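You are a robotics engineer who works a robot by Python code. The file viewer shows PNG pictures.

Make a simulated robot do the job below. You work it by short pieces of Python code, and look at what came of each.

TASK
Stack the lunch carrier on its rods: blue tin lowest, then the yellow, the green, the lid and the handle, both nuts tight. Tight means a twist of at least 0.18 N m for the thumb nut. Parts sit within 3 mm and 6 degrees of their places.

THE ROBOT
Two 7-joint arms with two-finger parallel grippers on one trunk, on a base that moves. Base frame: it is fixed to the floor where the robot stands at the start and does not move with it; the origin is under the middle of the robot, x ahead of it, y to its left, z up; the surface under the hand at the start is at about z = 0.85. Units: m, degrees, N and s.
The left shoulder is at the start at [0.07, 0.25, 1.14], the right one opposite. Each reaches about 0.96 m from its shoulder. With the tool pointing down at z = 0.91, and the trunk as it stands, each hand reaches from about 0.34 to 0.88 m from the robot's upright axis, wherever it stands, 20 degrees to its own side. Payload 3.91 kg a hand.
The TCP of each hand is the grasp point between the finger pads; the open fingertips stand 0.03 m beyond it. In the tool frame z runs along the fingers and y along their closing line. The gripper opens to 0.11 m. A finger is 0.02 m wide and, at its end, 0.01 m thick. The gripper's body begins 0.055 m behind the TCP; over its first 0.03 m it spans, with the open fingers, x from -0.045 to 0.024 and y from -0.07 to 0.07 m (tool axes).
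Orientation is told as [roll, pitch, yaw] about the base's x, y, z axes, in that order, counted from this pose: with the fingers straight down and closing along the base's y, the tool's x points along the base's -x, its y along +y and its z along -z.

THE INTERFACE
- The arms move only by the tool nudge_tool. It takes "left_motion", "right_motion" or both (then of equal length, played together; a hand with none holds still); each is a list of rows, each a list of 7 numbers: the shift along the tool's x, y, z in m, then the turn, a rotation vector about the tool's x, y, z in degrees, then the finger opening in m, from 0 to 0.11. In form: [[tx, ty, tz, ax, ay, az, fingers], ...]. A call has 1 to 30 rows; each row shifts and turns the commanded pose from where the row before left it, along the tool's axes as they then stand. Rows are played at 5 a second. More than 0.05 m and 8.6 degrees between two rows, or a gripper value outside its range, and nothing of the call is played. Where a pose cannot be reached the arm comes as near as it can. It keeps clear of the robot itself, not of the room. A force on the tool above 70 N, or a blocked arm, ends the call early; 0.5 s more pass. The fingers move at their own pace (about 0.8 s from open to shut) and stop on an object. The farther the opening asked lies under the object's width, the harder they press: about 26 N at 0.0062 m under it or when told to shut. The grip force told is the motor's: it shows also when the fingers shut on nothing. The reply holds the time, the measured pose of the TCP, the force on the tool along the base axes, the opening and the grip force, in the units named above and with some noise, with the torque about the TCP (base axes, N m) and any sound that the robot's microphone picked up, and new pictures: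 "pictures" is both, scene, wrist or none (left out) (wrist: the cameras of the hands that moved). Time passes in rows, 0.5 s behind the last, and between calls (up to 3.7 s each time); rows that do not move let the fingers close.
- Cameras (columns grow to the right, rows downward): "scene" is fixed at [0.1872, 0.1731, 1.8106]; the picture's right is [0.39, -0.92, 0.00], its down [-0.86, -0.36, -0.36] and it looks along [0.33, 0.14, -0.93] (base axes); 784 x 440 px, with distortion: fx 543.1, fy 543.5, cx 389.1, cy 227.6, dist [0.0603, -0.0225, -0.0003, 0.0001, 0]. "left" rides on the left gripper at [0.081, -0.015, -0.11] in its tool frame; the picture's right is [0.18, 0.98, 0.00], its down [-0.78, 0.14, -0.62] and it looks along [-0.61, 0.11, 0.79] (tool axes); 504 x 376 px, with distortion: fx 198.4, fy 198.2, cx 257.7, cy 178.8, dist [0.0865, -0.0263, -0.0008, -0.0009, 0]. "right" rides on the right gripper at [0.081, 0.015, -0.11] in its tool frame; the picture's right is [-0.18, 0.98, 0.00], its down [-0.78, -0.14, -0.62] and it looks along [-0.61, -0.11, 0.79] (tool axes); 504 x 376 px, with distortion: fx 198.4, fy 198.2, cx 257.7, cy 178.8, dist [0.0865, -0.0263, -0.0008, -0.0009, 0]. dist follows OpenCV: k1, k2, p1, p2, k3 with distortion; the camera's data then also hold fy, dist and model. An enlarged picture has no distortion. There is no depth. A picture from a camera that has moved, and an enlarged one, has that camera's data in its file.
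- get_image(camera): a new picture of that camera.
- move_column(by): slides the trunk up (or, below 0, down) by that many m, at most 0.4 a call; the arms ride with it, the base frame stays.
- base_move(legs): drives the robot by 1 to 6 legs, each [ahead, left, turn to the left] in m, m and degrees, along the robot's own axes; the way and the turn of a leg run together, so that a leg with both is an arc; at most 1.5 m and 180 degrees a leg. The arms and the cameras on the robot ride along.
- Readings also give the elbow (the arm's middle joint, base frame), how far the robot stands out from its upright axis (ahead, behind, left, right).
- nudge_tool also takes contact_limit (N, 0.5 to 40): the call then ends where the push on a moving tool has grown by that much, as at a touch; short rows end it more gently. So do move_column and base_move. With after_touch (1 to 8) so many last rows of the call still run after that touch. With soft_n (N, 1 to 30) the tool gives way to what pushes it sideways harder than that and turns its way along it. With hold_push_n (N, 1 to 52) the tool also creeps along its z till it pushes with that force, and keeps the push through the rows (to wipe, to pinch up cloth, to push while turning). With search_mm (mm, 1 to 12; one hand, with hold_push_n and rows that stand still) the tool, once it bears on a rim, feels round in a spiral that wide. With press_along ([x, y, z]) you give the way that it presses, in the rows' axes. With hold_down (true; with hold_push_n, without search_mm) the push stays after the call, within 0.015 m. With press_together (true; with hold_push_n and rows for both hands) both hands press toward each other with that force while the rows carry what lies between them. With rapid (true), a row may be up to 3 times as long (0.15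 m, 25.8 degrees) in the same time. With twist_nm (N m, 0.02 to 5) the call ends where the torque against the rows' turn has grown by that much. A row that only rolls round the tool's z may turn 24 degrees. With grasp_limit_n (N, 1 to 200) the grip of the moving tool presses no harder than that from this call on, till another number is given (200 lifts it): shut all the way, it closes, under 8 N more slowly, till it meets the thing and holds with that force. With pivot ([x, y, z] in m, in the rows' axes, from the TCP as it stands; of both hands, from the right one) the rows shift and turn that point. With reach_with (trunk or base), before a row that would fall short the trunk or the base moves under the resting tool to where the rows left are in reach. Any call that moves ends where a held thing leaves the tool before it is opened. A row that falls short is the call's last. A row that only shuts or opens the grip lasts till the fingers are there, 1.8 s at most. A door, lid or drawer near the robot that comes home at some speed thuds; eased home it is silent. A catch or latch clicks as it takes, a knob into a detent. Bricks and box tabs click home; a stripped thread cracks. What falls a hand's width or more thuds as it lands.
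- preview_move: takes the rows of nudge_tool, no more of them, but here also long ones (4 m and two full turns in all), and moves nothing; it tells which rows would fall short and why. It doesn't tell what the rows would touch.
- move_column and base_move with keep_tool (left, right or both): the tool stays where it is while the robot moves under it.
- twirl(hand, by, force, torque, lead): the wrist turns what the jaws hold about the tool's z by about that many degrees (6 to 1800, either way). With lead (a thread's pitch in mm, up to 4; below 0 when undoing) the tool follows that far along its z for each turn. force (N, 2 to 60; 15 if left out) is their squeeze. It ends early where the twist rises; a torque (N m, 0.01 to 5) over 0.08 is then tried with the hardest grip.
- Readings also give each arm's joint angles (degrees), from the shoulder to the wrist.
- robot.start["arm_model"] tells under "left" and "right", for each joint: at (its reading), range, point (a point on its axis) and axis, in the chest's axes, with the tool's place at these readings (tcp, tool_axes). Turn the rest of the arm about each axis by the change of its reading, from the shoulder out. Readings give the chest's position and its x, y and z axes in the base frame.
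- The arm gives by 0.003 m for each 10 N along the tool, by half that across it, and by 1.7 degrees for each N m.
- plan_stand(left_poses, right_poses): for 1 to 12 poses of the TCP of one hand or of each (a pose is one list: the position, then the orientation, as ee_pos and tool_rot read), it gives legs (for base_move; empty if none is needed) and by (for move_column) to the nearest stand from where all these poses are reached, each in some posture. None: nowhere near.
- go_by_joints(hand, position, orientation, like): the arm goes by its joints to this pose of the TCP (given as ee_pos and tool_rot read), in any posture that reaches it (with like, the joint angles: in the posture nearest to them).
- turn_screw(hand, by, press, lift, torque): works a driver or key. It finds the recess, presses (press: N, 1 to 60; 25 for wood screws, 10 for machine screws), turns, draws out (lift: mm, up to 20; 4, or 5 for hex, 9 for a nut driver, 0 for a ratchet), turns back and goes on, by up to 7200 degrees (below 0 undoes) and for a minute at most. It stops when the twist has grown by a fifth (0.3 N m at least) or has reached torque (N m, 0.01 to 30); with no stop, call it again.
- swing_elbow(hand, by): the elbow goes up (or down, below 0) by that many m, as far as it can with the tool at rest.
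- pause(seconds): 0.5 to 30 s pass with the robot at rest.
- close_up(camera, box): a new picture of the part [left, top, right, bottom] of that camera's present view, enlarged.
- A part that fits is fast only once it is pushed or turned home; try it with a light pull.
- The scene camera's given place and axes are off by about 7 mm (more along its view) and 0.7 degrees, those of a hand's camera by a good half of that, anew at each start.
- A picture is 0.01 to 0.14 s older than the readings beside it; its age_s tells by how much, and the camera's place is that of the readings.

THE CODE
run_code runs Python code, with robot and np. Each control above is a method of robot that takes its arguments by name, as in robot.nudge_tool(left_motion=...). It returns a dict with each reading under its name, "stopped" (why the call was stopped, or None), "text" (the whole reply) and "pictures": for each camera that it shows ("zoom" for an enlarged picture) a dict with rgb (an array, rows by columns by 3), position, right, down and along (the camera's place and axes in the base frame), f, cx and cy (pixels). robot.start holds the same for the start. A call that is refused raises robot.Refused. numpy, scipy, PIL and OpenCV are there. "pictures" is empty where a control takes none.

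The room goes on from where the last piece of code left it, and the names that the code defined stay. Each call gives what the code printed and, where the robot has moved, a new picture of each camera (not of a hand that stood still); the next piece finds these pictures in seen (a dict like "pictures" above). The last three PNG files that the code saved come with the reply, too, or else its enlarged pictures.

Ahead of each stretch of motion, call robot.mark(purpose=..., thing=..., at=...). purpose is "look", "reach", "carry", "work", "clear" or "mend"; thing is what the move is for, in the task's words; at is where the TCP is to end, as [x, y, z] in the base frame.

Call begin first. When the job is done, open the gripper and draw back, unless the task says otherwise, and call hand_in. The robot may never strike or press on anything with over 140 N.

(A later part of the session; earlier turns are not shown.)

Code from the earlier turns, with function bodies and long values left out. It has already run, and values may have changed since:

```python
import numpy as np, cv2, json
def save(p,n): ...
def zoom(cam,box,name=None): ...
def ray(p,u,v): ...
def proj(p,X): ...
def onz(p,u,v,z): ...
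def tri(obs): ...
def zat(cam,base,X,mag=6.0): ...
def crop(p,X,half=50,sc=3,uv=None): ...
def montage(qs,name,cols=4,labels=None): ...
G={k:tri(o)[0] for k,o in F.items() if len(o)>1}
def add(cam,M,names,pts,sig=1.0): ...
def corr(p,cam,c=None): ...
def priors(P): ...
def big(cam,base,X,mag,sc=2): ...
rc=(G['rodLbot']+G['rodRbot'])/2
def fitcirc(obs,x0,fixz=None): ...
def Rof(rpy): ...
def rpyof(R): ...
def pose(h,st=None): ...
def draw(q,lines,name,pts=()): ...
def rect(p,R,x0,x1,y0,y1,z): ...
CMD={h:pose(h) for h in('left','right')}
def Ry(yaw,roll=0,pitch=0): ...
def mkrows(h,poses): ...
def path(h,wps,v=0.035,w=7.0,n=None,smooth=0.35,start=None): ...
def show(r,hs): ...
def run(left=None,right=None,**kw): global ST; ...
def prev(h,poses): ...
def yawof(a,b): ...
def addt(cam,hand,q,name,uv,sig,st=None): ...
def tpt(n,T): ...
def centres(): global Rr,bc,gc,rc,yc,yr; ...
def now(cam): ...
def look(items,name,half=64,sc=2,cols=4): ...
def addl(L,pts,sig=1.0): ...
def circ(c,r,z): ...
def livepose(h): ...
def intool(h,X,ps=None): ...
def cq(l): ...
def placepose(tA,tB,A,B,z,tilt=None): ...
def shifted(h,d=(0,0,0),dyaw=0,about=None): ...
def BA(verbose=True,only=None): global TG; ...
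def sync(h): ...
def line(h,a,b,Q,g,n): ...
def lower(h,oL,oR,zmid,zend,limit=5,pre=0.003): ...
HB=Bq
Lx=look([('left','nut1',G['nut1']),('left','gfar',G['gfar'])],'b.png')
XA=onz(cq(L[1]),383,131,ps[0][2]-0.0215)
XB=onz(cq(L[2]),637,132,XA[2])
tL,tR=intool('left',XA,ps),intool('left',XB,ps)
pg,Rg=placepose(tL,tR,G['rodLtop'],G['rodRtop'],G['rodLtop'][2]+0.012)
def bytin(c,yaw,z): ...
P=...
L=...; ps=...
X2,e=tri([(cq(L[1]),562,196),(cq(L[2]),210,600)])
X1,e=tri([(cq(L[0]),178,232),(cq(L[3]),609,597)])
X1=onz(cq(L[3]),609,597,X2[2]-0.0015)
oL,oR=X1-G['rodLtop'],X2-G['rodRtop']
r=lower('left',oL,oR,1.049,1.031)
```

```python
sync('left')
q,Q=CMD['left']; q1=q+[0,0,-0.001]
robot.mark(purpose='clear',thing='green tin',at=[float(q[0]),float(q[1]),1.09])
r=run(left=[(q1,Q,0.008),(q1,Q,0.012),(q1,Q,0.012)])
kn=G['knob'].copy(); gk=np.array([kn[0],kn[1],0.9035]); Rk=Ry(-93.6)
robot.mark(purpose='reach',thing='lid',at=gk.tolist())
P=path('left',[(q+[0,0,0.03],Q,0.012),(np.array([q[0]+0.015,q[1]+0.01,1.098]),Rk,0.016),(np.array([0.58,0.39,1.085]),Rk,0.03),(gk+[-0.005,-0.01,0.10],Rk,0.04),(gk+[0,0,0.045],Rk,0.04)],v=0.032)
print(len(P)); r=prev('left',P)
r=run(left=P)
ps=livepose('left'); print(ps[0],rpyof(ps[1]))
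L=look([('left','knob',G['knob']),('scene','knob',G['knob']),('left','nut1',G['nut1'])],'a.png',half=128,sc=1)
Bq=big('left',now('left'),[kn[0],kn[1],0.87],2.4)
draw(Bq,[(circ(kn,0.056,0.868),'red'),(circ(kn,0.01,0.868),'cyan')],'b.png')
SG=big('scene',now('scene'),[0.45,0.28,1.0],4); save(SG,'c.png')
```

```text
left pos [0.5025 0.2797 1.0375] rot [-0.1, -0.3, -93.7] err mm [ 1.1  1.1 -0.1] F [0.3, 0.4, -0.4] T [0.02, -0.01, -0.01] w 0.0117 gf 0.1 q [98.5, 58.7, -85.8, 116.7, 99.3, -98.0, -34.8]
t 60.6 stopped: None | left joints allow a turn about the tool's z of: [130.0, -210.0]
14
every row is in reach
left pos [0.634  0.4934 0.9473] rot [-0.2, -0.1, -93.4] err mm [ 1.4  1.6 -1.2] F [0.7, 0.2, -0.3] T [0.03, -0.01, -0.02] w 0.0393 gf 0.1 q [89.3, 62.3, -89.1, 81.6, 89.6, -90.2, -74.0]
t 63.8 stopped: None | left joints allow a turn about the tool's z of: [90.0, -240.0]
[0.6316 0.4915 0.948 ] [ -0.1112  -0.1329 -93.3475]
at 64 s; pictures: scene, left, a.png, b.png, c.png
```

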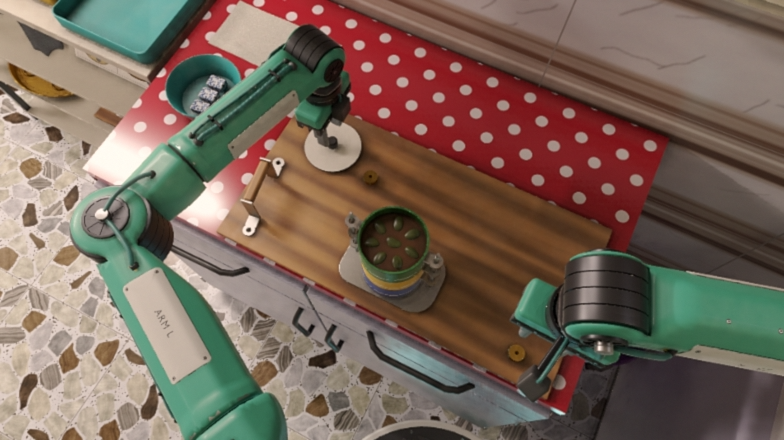

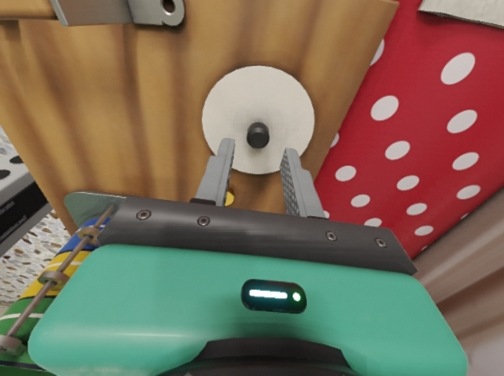

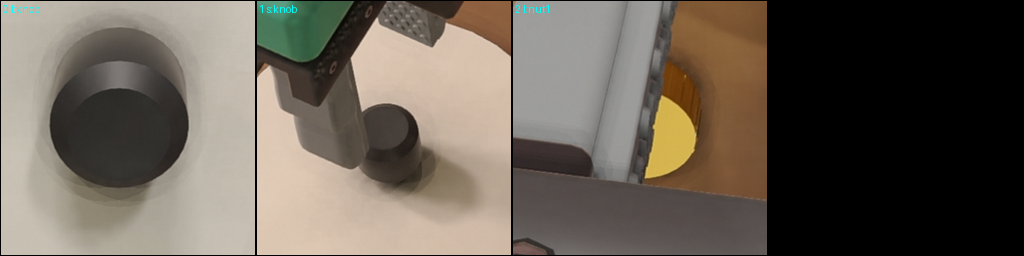

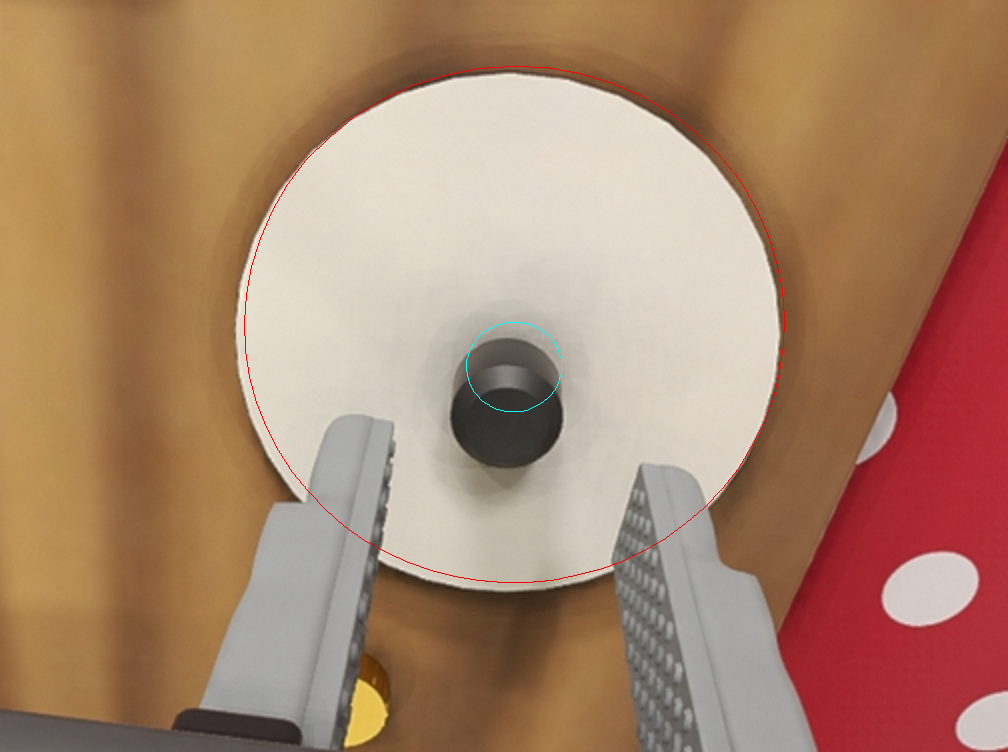

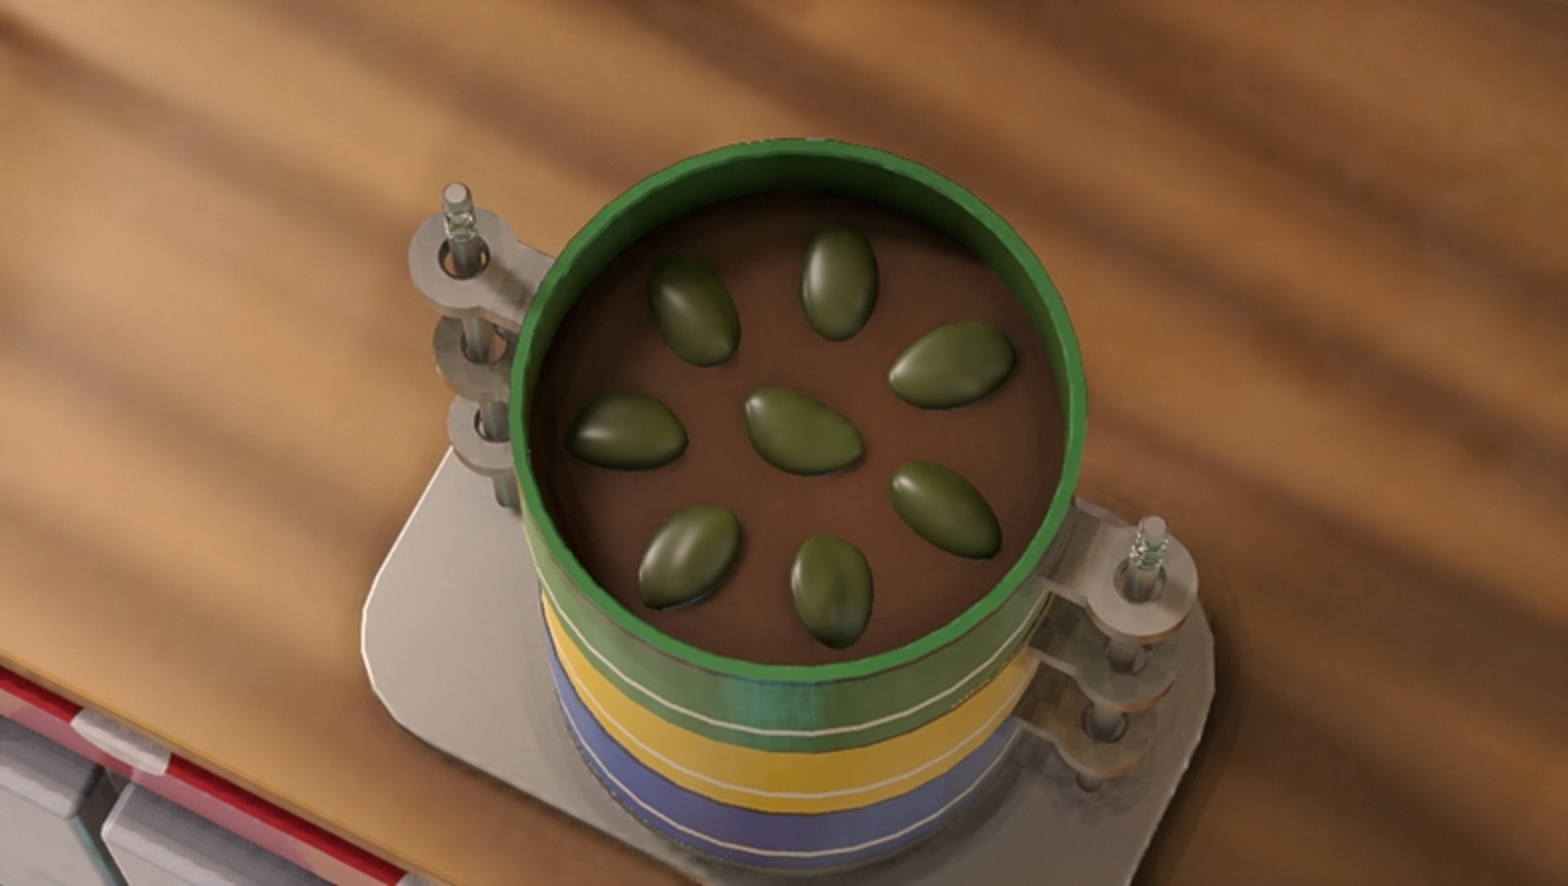

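```python
addl(L,[(119,133),(384,127),None])
GRIM=fitcirc([(SG,[(509,410),(545,277),(650,180),(800,138),(950,180),(1050,275),(1087,410),(1050,545),(950,641),(800,682),(650,643),(545,545)])],[0.45,0.28,1.02,0.056],fixz=1.022); print(GRIM,rc)
LH=look([('scene','hfar',G['hfar']),('scene','hnear',G['hnear']),('left','hfar',G['hfar'])],'b.png',half=128,sc=1)
HS=big('scene',now('scene'),[0.485,0.567,0.89],5); save(HS,'c.png')
sync('left')
gk=np.array([G['knob'][0],G['knob'][1],0.9045])+[0,-0.0005,0]
r=run(left=path('left',[(gk+[0,0,0.02],Rk,0.034),(gk,Rk,0.03)],v=0.014))
p=pose('left')[0]; F=np.array(r['left_wrist_force'])
if np.linalg.norm(p-gk)<0.003 and np.linalg.norm(F)<2.5:
    r=run(left=[(gk,Rk,0.0)])
    save(big('left',now('left'),[kn[0],kn[1],0.875],2.2),'a.png')
```

```text
(array([0.449 , 0.2829, 1.02  , 0.0559]), array([-0. ,  0.2, -0.5,  0.2, -0.1,  0.3, -0.1,  0.1, -0.2, -0.1, -0.1,  0.3])) [0.4499 0.2829 1.0454]
left pos [0.633  0.4904 0.9039] rot [0.2, 0.0, -93.9] err mm [ 0.4 -0.9 -0.6] F [-0.2, -0.7, 0.5] T [-0.01, 0.0, 0.0] w 0.0305 gf 0.2 q [85.0, 62.1, -89.4, 81.7, 88.1, -85.5, -74.3]
t 65.3 stopped: None | left joints allow a turn about the tool's z of: [90.0, -240.0]
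left pos [0.6333 0.4909 0.9027] rot [0.1, -0.1, -93.9] err mm [ 0.7 -0.4 -1.8] F [-0.9, 0.0, 0.2] T [0.01, 0.0, 0.03] w 0.0208 gf 26.1 q [85.0, 62.1, -89.4, 81.6, 88.1, -85.6, -74.3]
t 65.8 stopped: None | left joints allow a turn about the tool's z of: [90.0, -240.0]
at 66 s; pictures: scene, left, b.png, c.png, a.png
```

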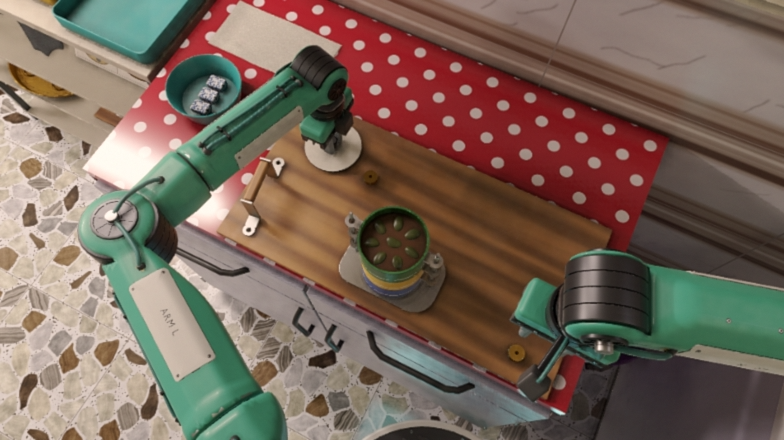

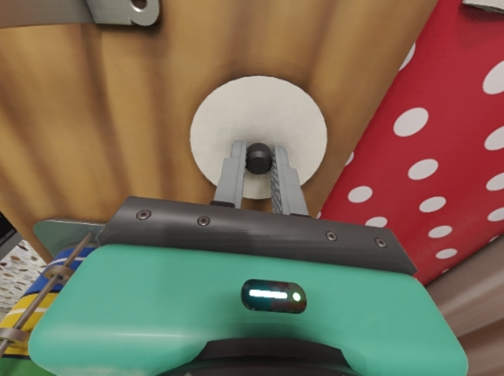

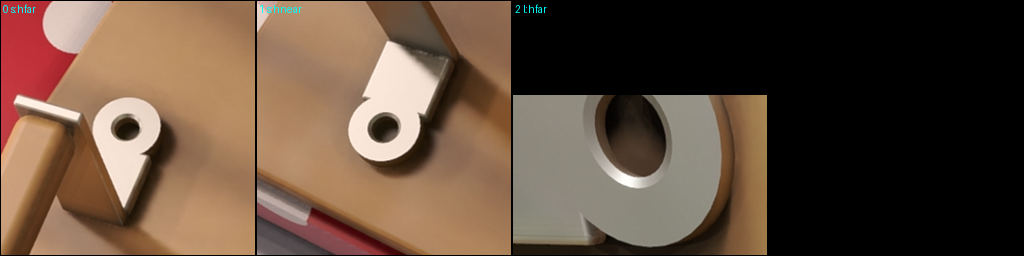

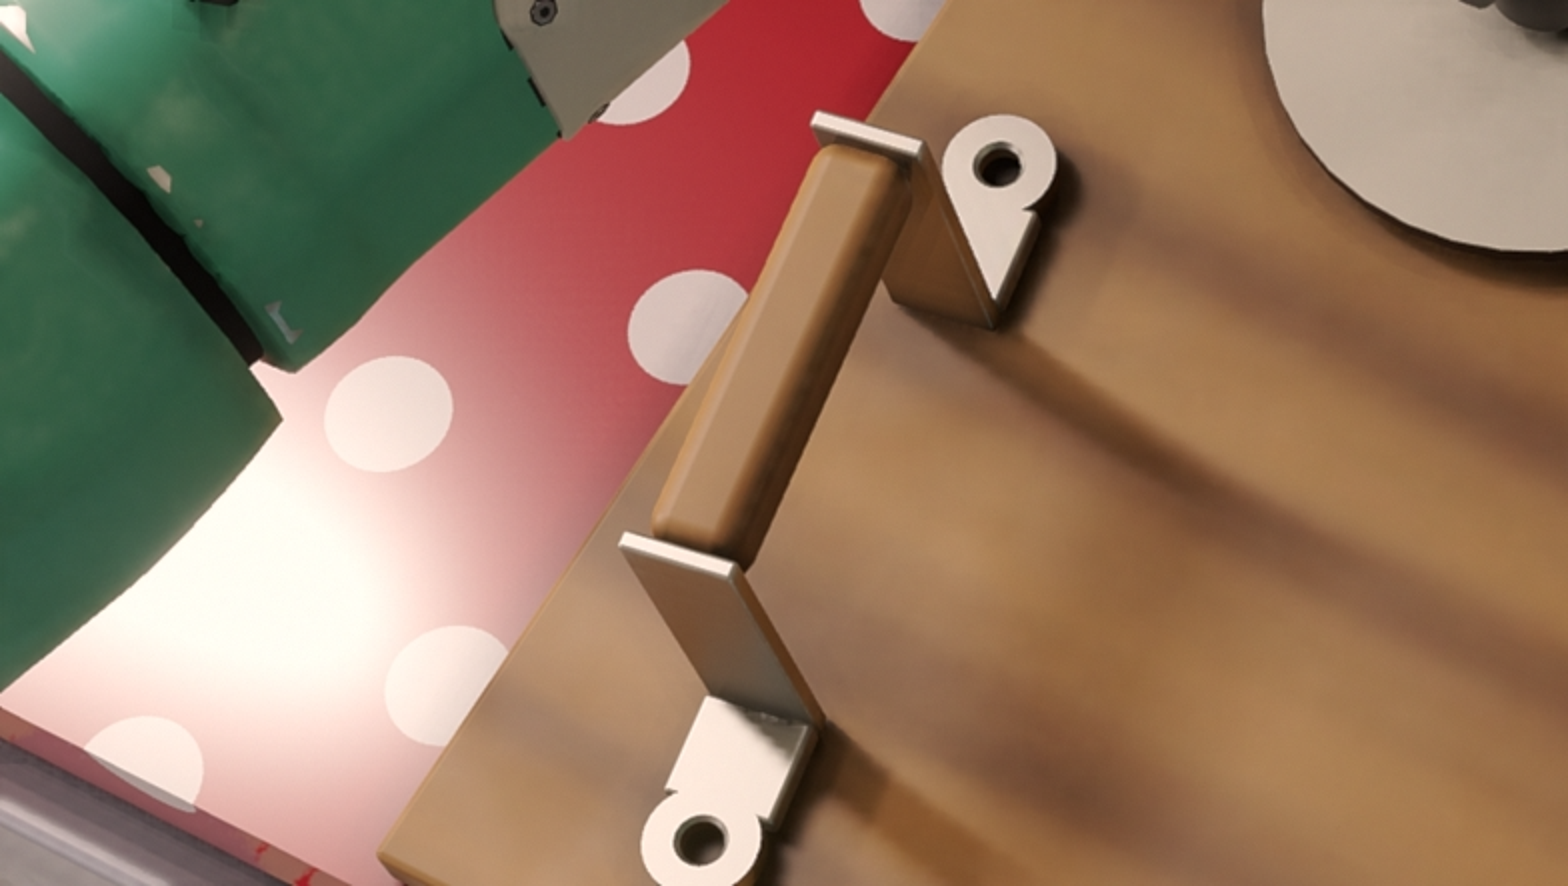

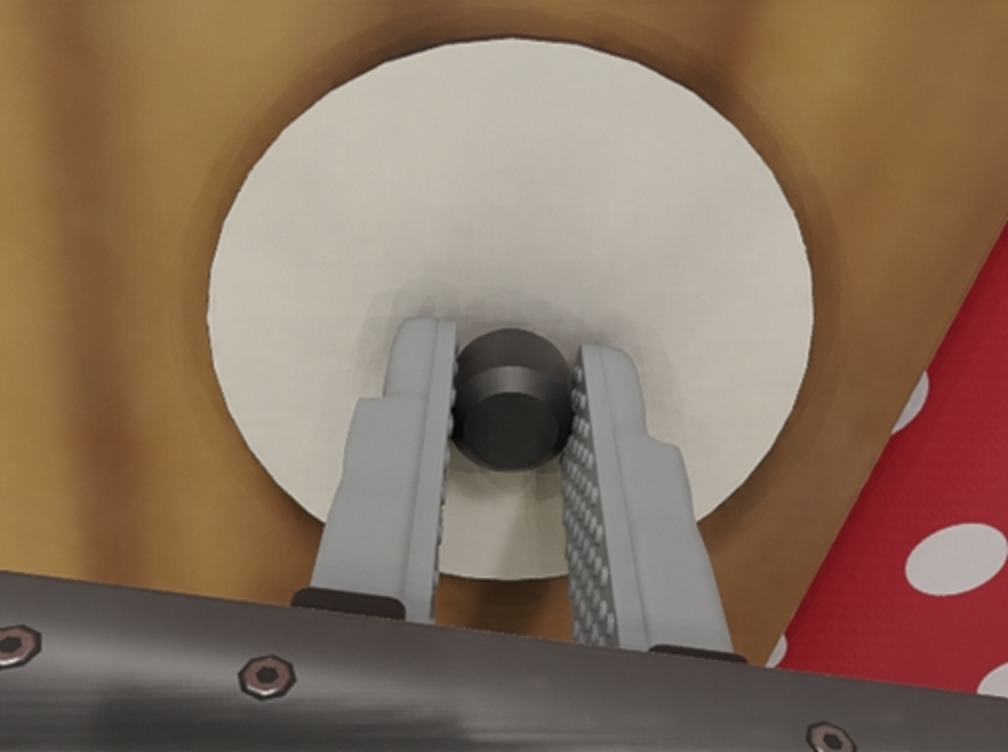

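```python
addl(LH,[(127,127),None,(627,126)],sig=0.5)
lc=np.array([0.4495,0.2829,1.0735])
robot.mark(purpose='carry',thing='lid',at=[0.4495,0.2829,1.062])
P=path('left',[(gk+[0,0,0.04],Rk,0),(np.array([0.60,0.42,1.07]),Rk,0),(np.array([0.54,0.335,1.108]),Rk,0),(lc+[0,0,0.034],Rk,0),(lc,Rk,0)],v=0.03)
print(len(P)); r=run(left=P)
ps=livepose('left'); print(ps[0],rpyof(ps[1]))
zl=ps[0][2]-0.0355
A=big('scene',now('scene'),[0.45,0.283,zl],4); draw(A,[(circ(lc,0.056,zl),'red')],'a.png')
B=big('right',now('right'),[0.45,0.26,zl],2.4); draw(B,[(circ(lc,0.056,zl),'red'),(circ(lc,0.056,1.022),'cyan')],'b.png')
```

```text
17
left pos [0.4476 0.2828 1.0709] rot [0.1, -0.2, -93.7] err mm [-1.9 -0.1 -2.6] F [0.1, 0.0, -0.7] T [-0.03, 0.01, 0.0] w 0.0208 gf 26.4 q [102.1, 62.6, -82.6, 124.5, 104.8, -101.4, -30.2]
t 69.6 stopped: None | left joints allow a turn about the tool's z of: [140.0, -200.0]
[0.4467 0.2812 1.0716] [  0.1044  -0.0366 -93.784 ]
at 70 s; pictures: scene, left, a.png, b.png
```

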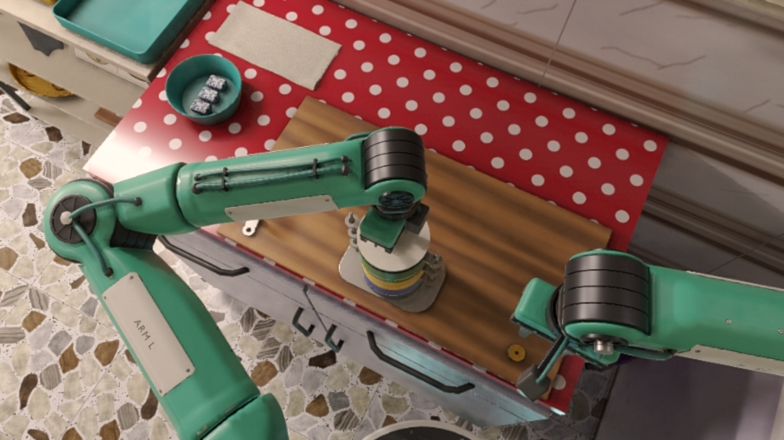

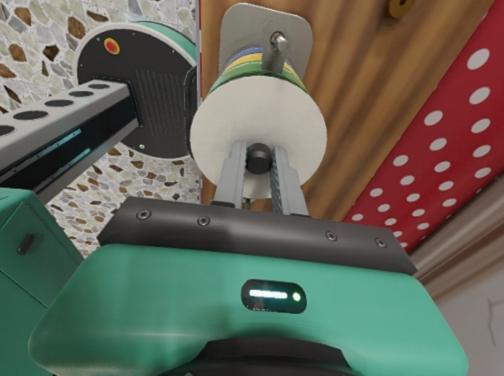

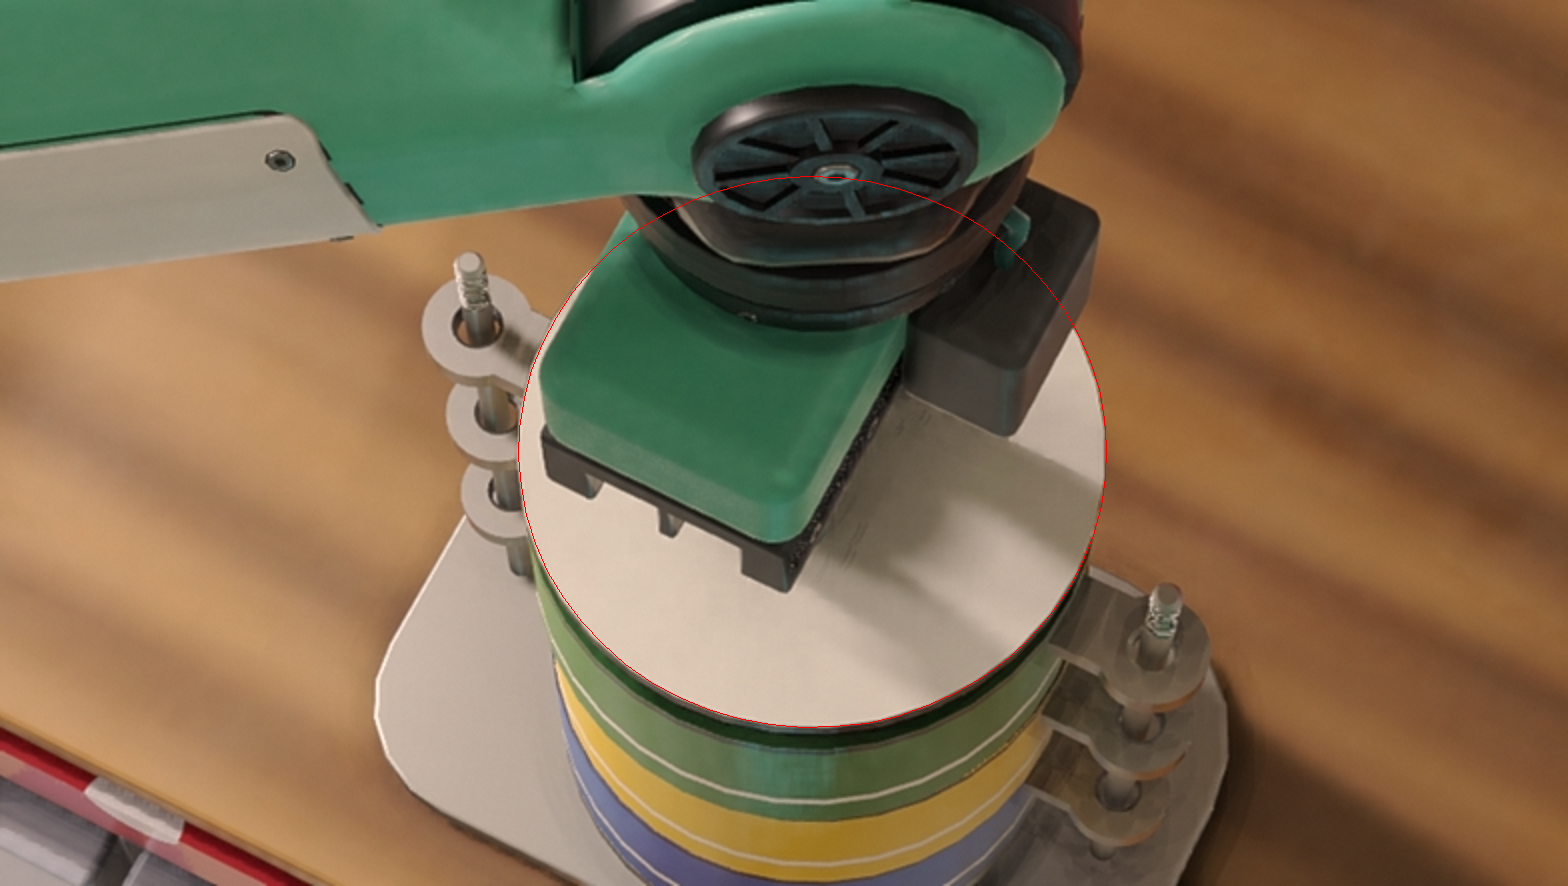

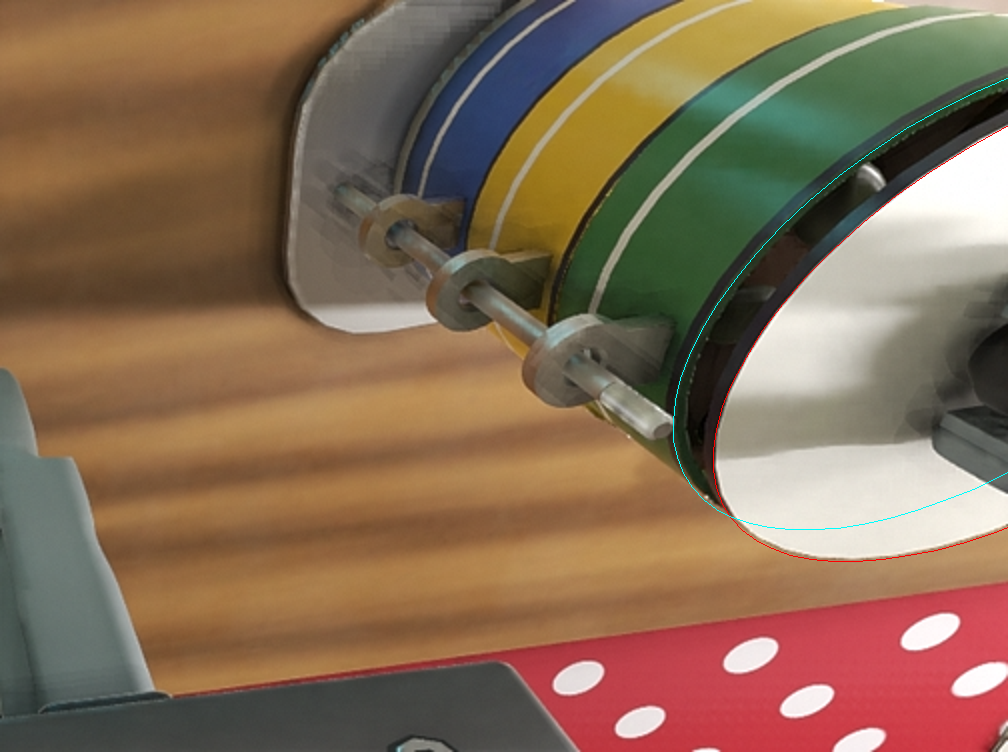

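```python
q,Q=CMD['left']
r=run(left=line('left',q,q+[0,0,-0.018],Q,0,8),contact_limit=8)
ps=livepose('left'); print(ps[0],rpyof(ps[1]))
zl=1.025
A=big('scene',now('scene'),[0.45,0.283,zl],4); draw(A,[(circ(lc,0.056,zl),'red')],'a.png')
B=big('right',now('right'),[0.45,0.26,zl],2.4); draw(B,[(circ(lc,0.056,zl),'red')],'b.png')
```

```text
left pos [0.4489 0.2818 1.0601] rot [0.1, -0.1, -94.0] err mm [-0.6 -1.1  4.6] F [0.4, 0.7, 0.9] T [-0.06, 0.05, 0.0] w 0.0208 gf 26.1 q [100.8, 62.9, -82.9, 124.8, 103.4, -100.6, -30.4]
t 71.8 stopped: stopped in row 8 (left hand): the force on the tool changed by as much as was asked; the commanded pose now lies on the row's line, as far along as the tool got | left joints allow a turn about the tool's z of: [140.0, -200.0] / stopped in row 8 (left hand): the force on the tool changed by as much as was asked; the commanded pose now lies on the row's line, as far along as the tool got
[0.4472 0.2818 1.0612] [  0.2091  -0.0938 -93.7814]
at 72 s; pictures: scene, left, a.png, b.png
```

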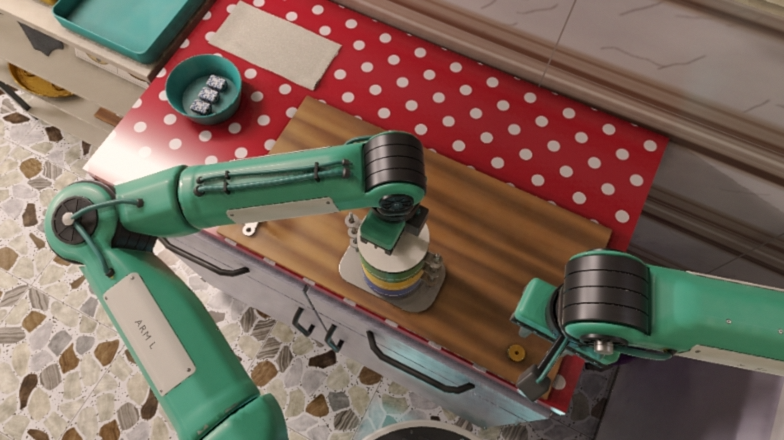

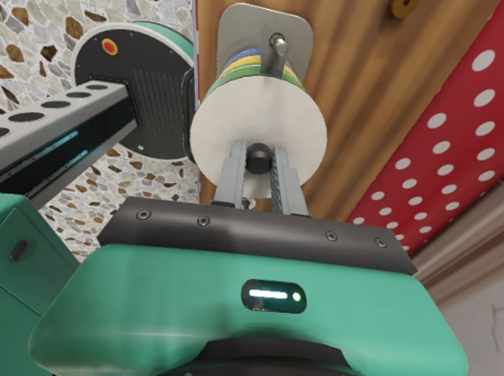

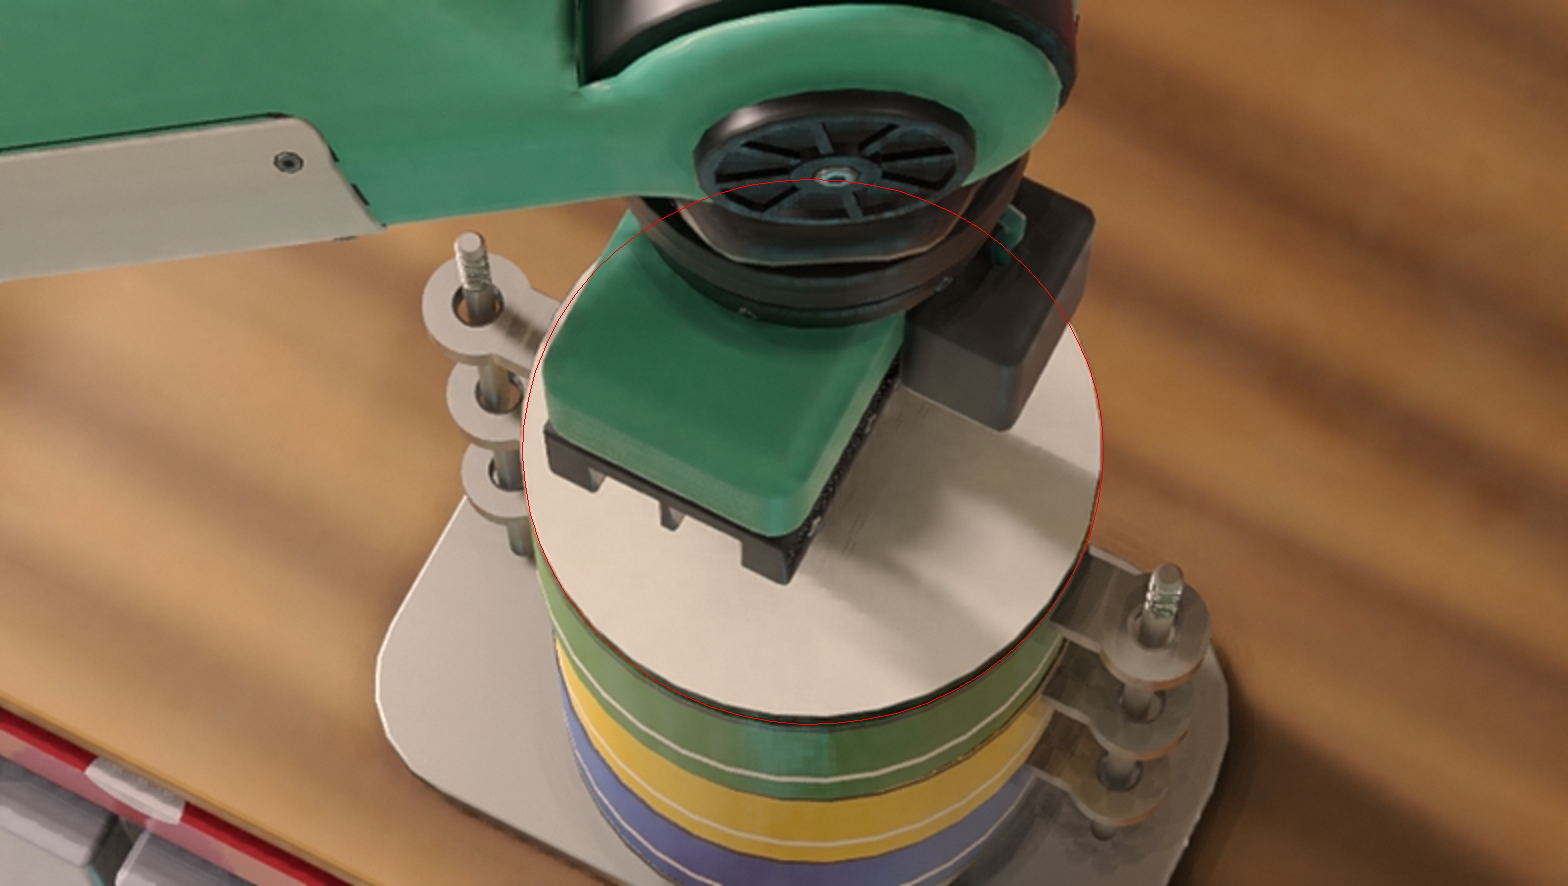

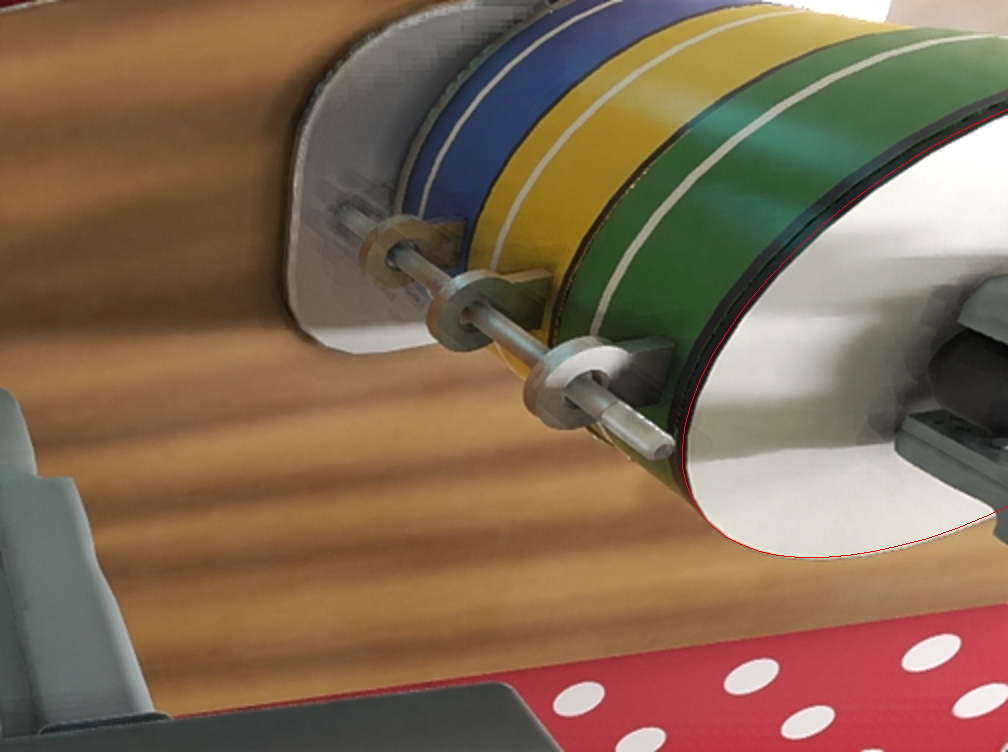

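```python
X=np.array([0.41,0.243,1.022])
B=big('right',now('right'),X,6)
draw(B,[(circ(GRIM[0],0.056,1.022),'red')],'b.png')
A=big('scene',now('scene'),[0.395,0.27,1.02],6); draw(A,[(circ(GRIM[0],0.056,1.022),'red')],'a.png')
```

```text
at 72 s; pictures: b.png, a.png
```

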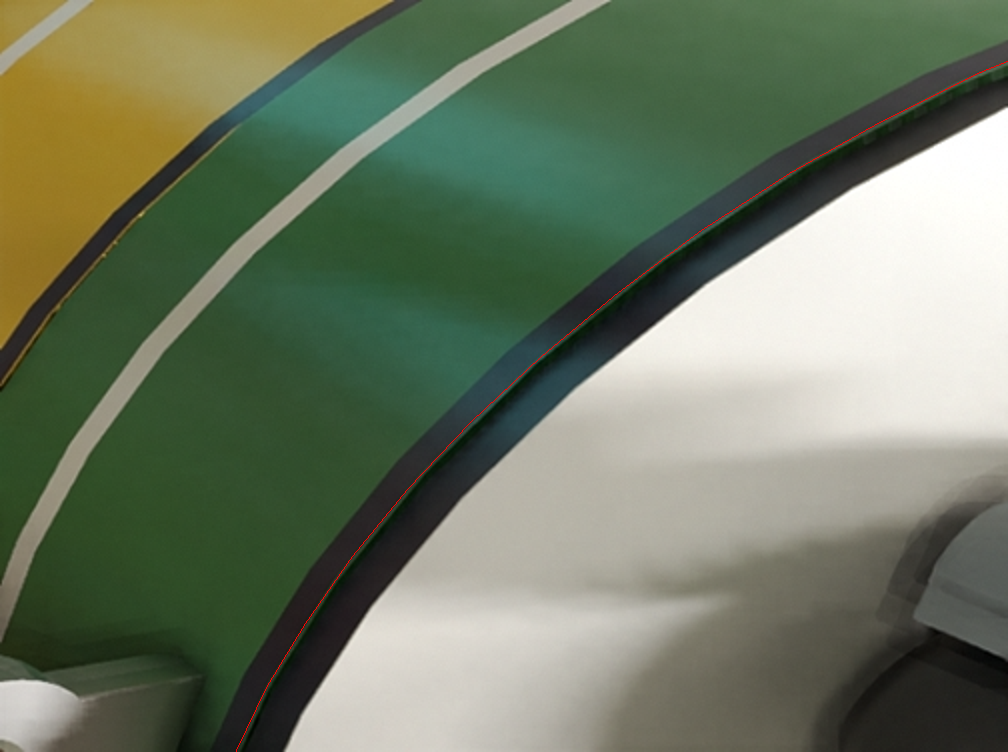

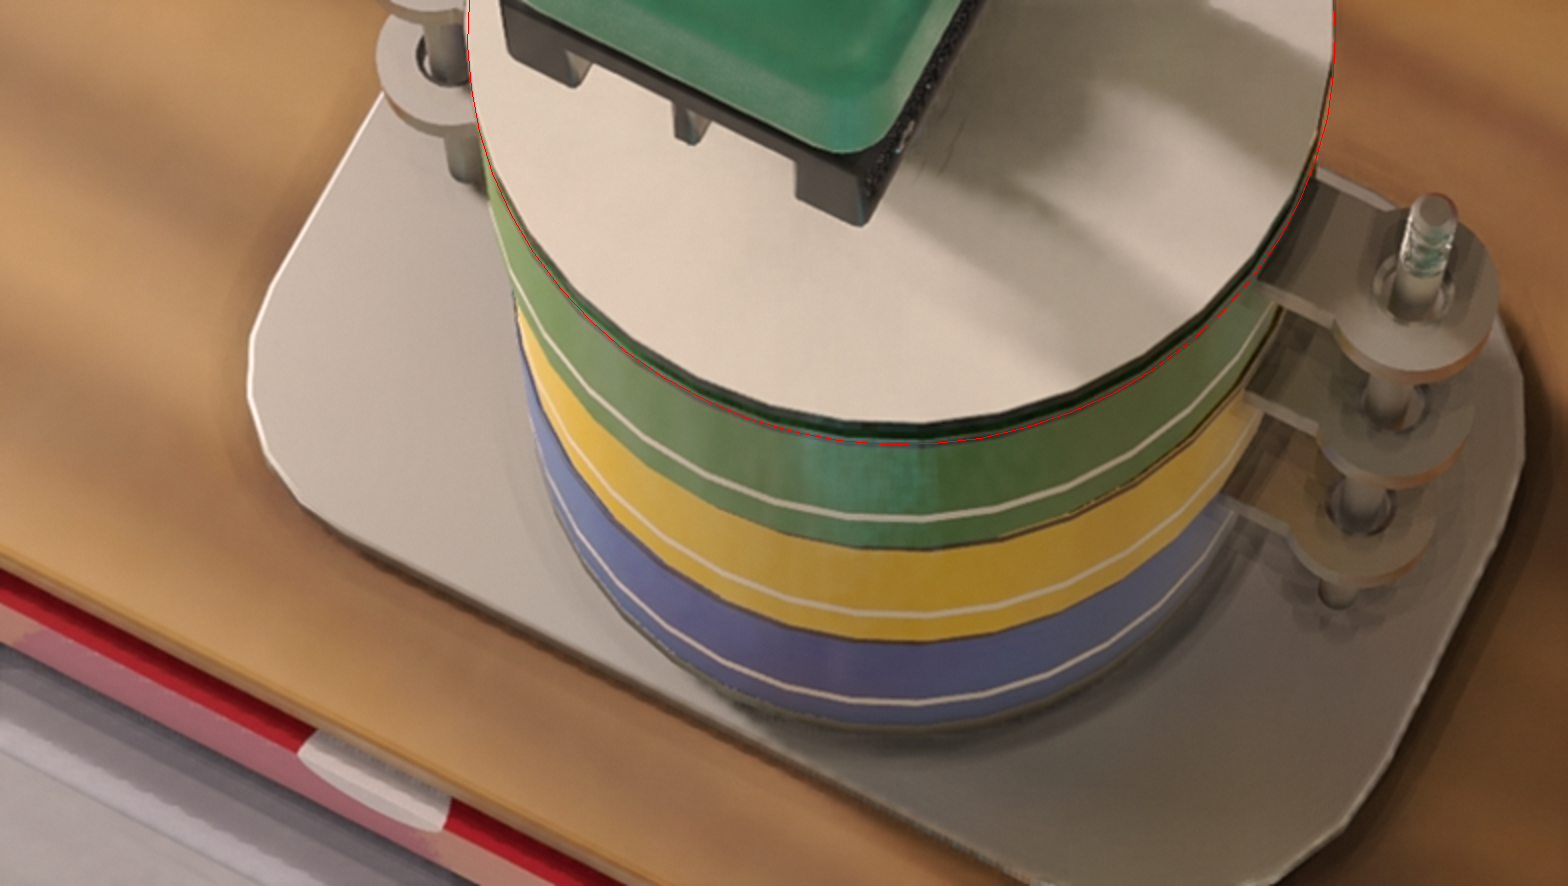

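```python
for n,a,b in [('strap near a',(620,541),(948,277)),('strap near b',(733,570),(834,277)),('far a',(812,119),(853,632)),]:
    print(n,tri([(HS,*a),(HB,*b)]))
BA(only=['rod','h','nut','knob']); centres()
hc=(G['hnear']+G['hfar'])/2; hy=yawof(G['hfar'],G['hnear']); Rh=Ry(hy); gh=np.array([hc[0],hc[1],0.938]); print(hy,gh)
sync('left')
q,Q=CMD['left']
robot.mark(purpose='clear',thing='lid',at=[float(q[0]),float(q[1]),1.10])
r=run(left=[(q,Q,0.028),(q,Q,0.036)])
robot.mark(purpose='reach',thing='handle',at=gh.tolist())
P=path('left',[(q+[0,0,0.04],Q,0.038),(np.array([q[0]+0.008,q[1]+0.05,1.108]),Ry(-78),0.04),(np.array([0.475,0.45,1.10]),Ry(-30),0.04),(gh+[0,-0.01,0.11],Rh,0.04),(gh+[0,0,0.05],Rh,0.04)],v=0.032)
print(len(P)); r=prev('left',P)
r=run(left=P)
ps=livepose('left'); print(ps[0],rpyof(ps[1]))
Bq=big('left',now('left'),gh+[-0.02,0,-0.03],2.0)
ux=(G['hfar']-G['hnear']); ux/=np.linalg.norm(ux); uy=np.cross([0,0,1],ux)
def hbox(c,z,a,b): return [np.array([c[0],c[1],z])+ux*i*a+uy*j*b for i,j in((-1,-1),(1,-1),(1,1),(-1,1),(-1,-1))]
draw(Bq,[(hbox(hc,0.94,0.044,0.0105),'red'),(circ(G['hnear'],0.0052,G['hnear'][2]),'cyan')],'b.png')
SL=big('scene',now('scene'),[0.45,0.28,1.0],4); save(SL,'c.png')
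```

```text
strap near a (array([0.4287, 0.5567, 0.9683]), [0.0, 0.0])
strap near b (array([0.4422, 0.5525, 0.9315]), [0.2, 0.2])
far a (array([0.5264, 0.5816, 0.9331]), [0.3, 0.3])
scene [-0.2  4.2 -4.1] [ 0.27 -0.39 -0.48]
left [-2.2 -0.5 -4.9] [-0.26  0.07 -0.15]
right [4.3 0.5 5.9] [-0.06 -0.06 -0.38]
hfar [0.5575 0.5742 0.8676] [0.5 0.5 1.3]
hnear [0.4106 0.5592 0.8676] [0.4 0.5 1.4]
knob [0.6321 0.4915 0.8924] [0.4 0.4 1.2]
nut1 [0.5986 0.3953 0.8751] [0.5 0.4 1.2]
nut2 [0.394  0.0317 0.8751] [0.5 0.4 1.2]
rodLbot [0.4542 0.3567 0.8676] [0.5 0.4 1.3]
rodLtop [0.4543 0.3566 1.0456] [0.3 0.3 1.1]
rodRbot [0.4451 0.2095 0.8675] [0.5 0.4 1.3]
rodRtop [0.4451 0.2092 1.0456] [0.4 0.3 1.1]
views [('left', array([ 0.1, -0.6,  0.5])), ('left', array([0.1, 0. , 0.4])), ('left', array([ 0. ,  0.1, -0.2])), ('left', array([-0.6, -0.1,  0.3])), ('left', array([ 0.2,  0.6, -0. ])), ('right', array([ 0.1,  0. , -0.5])), ('right', array([-0.1, -0.1,  0.2])), ('right', array([ 0.1, -0.1, -0. ])), ('right', array([ 0.6,  0.2, -0.5]))]
TG [ 0.0097  0.0558  0.0299  0.0237  0.0251  0.0458 -0.0642] rms 0.32 []
5.831262480508144 [0.4841 0.5667 0.938 ]
left pos [0.4485 0.2815 1.0599] rot [0.5, 0.0, -93.9] err mm [ 0.4 -0.3 -0.8] F [1.0, 0.3, -0.3] T [0.02, 0.01, 0.0] w 0.0359 gf 0.0 q [100.7, 63.0, -82.9, 125.1, 103.1, -100.5, -30.3]
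t 72.7 stopped: None | left joints allow a turn about the tool's z of: [140.0, -200.0]
19
every row is in reach
left pos [0.4844 0.5679 0.9878] rot [0.2, 0.0, 5.8] err mm [ 0.3  1.2 -0.2] F [0.0, 0.9, -0.4] T [0.01, -0.02, 0.0] w 0.0397 gf 0.1 q [93.3, 85.4, -87.2, 101.3, 91.1, -95.8, 21.7]
t 77.1 stopped: None | left joints allow a turn about the tool's z of: [190.0, -150.0]
[0.4858 0.5664 0.988 ] [ 0.259  -0.0216  5.8256]
at 77 s; pictures: scene, left, b.png, c.png
```

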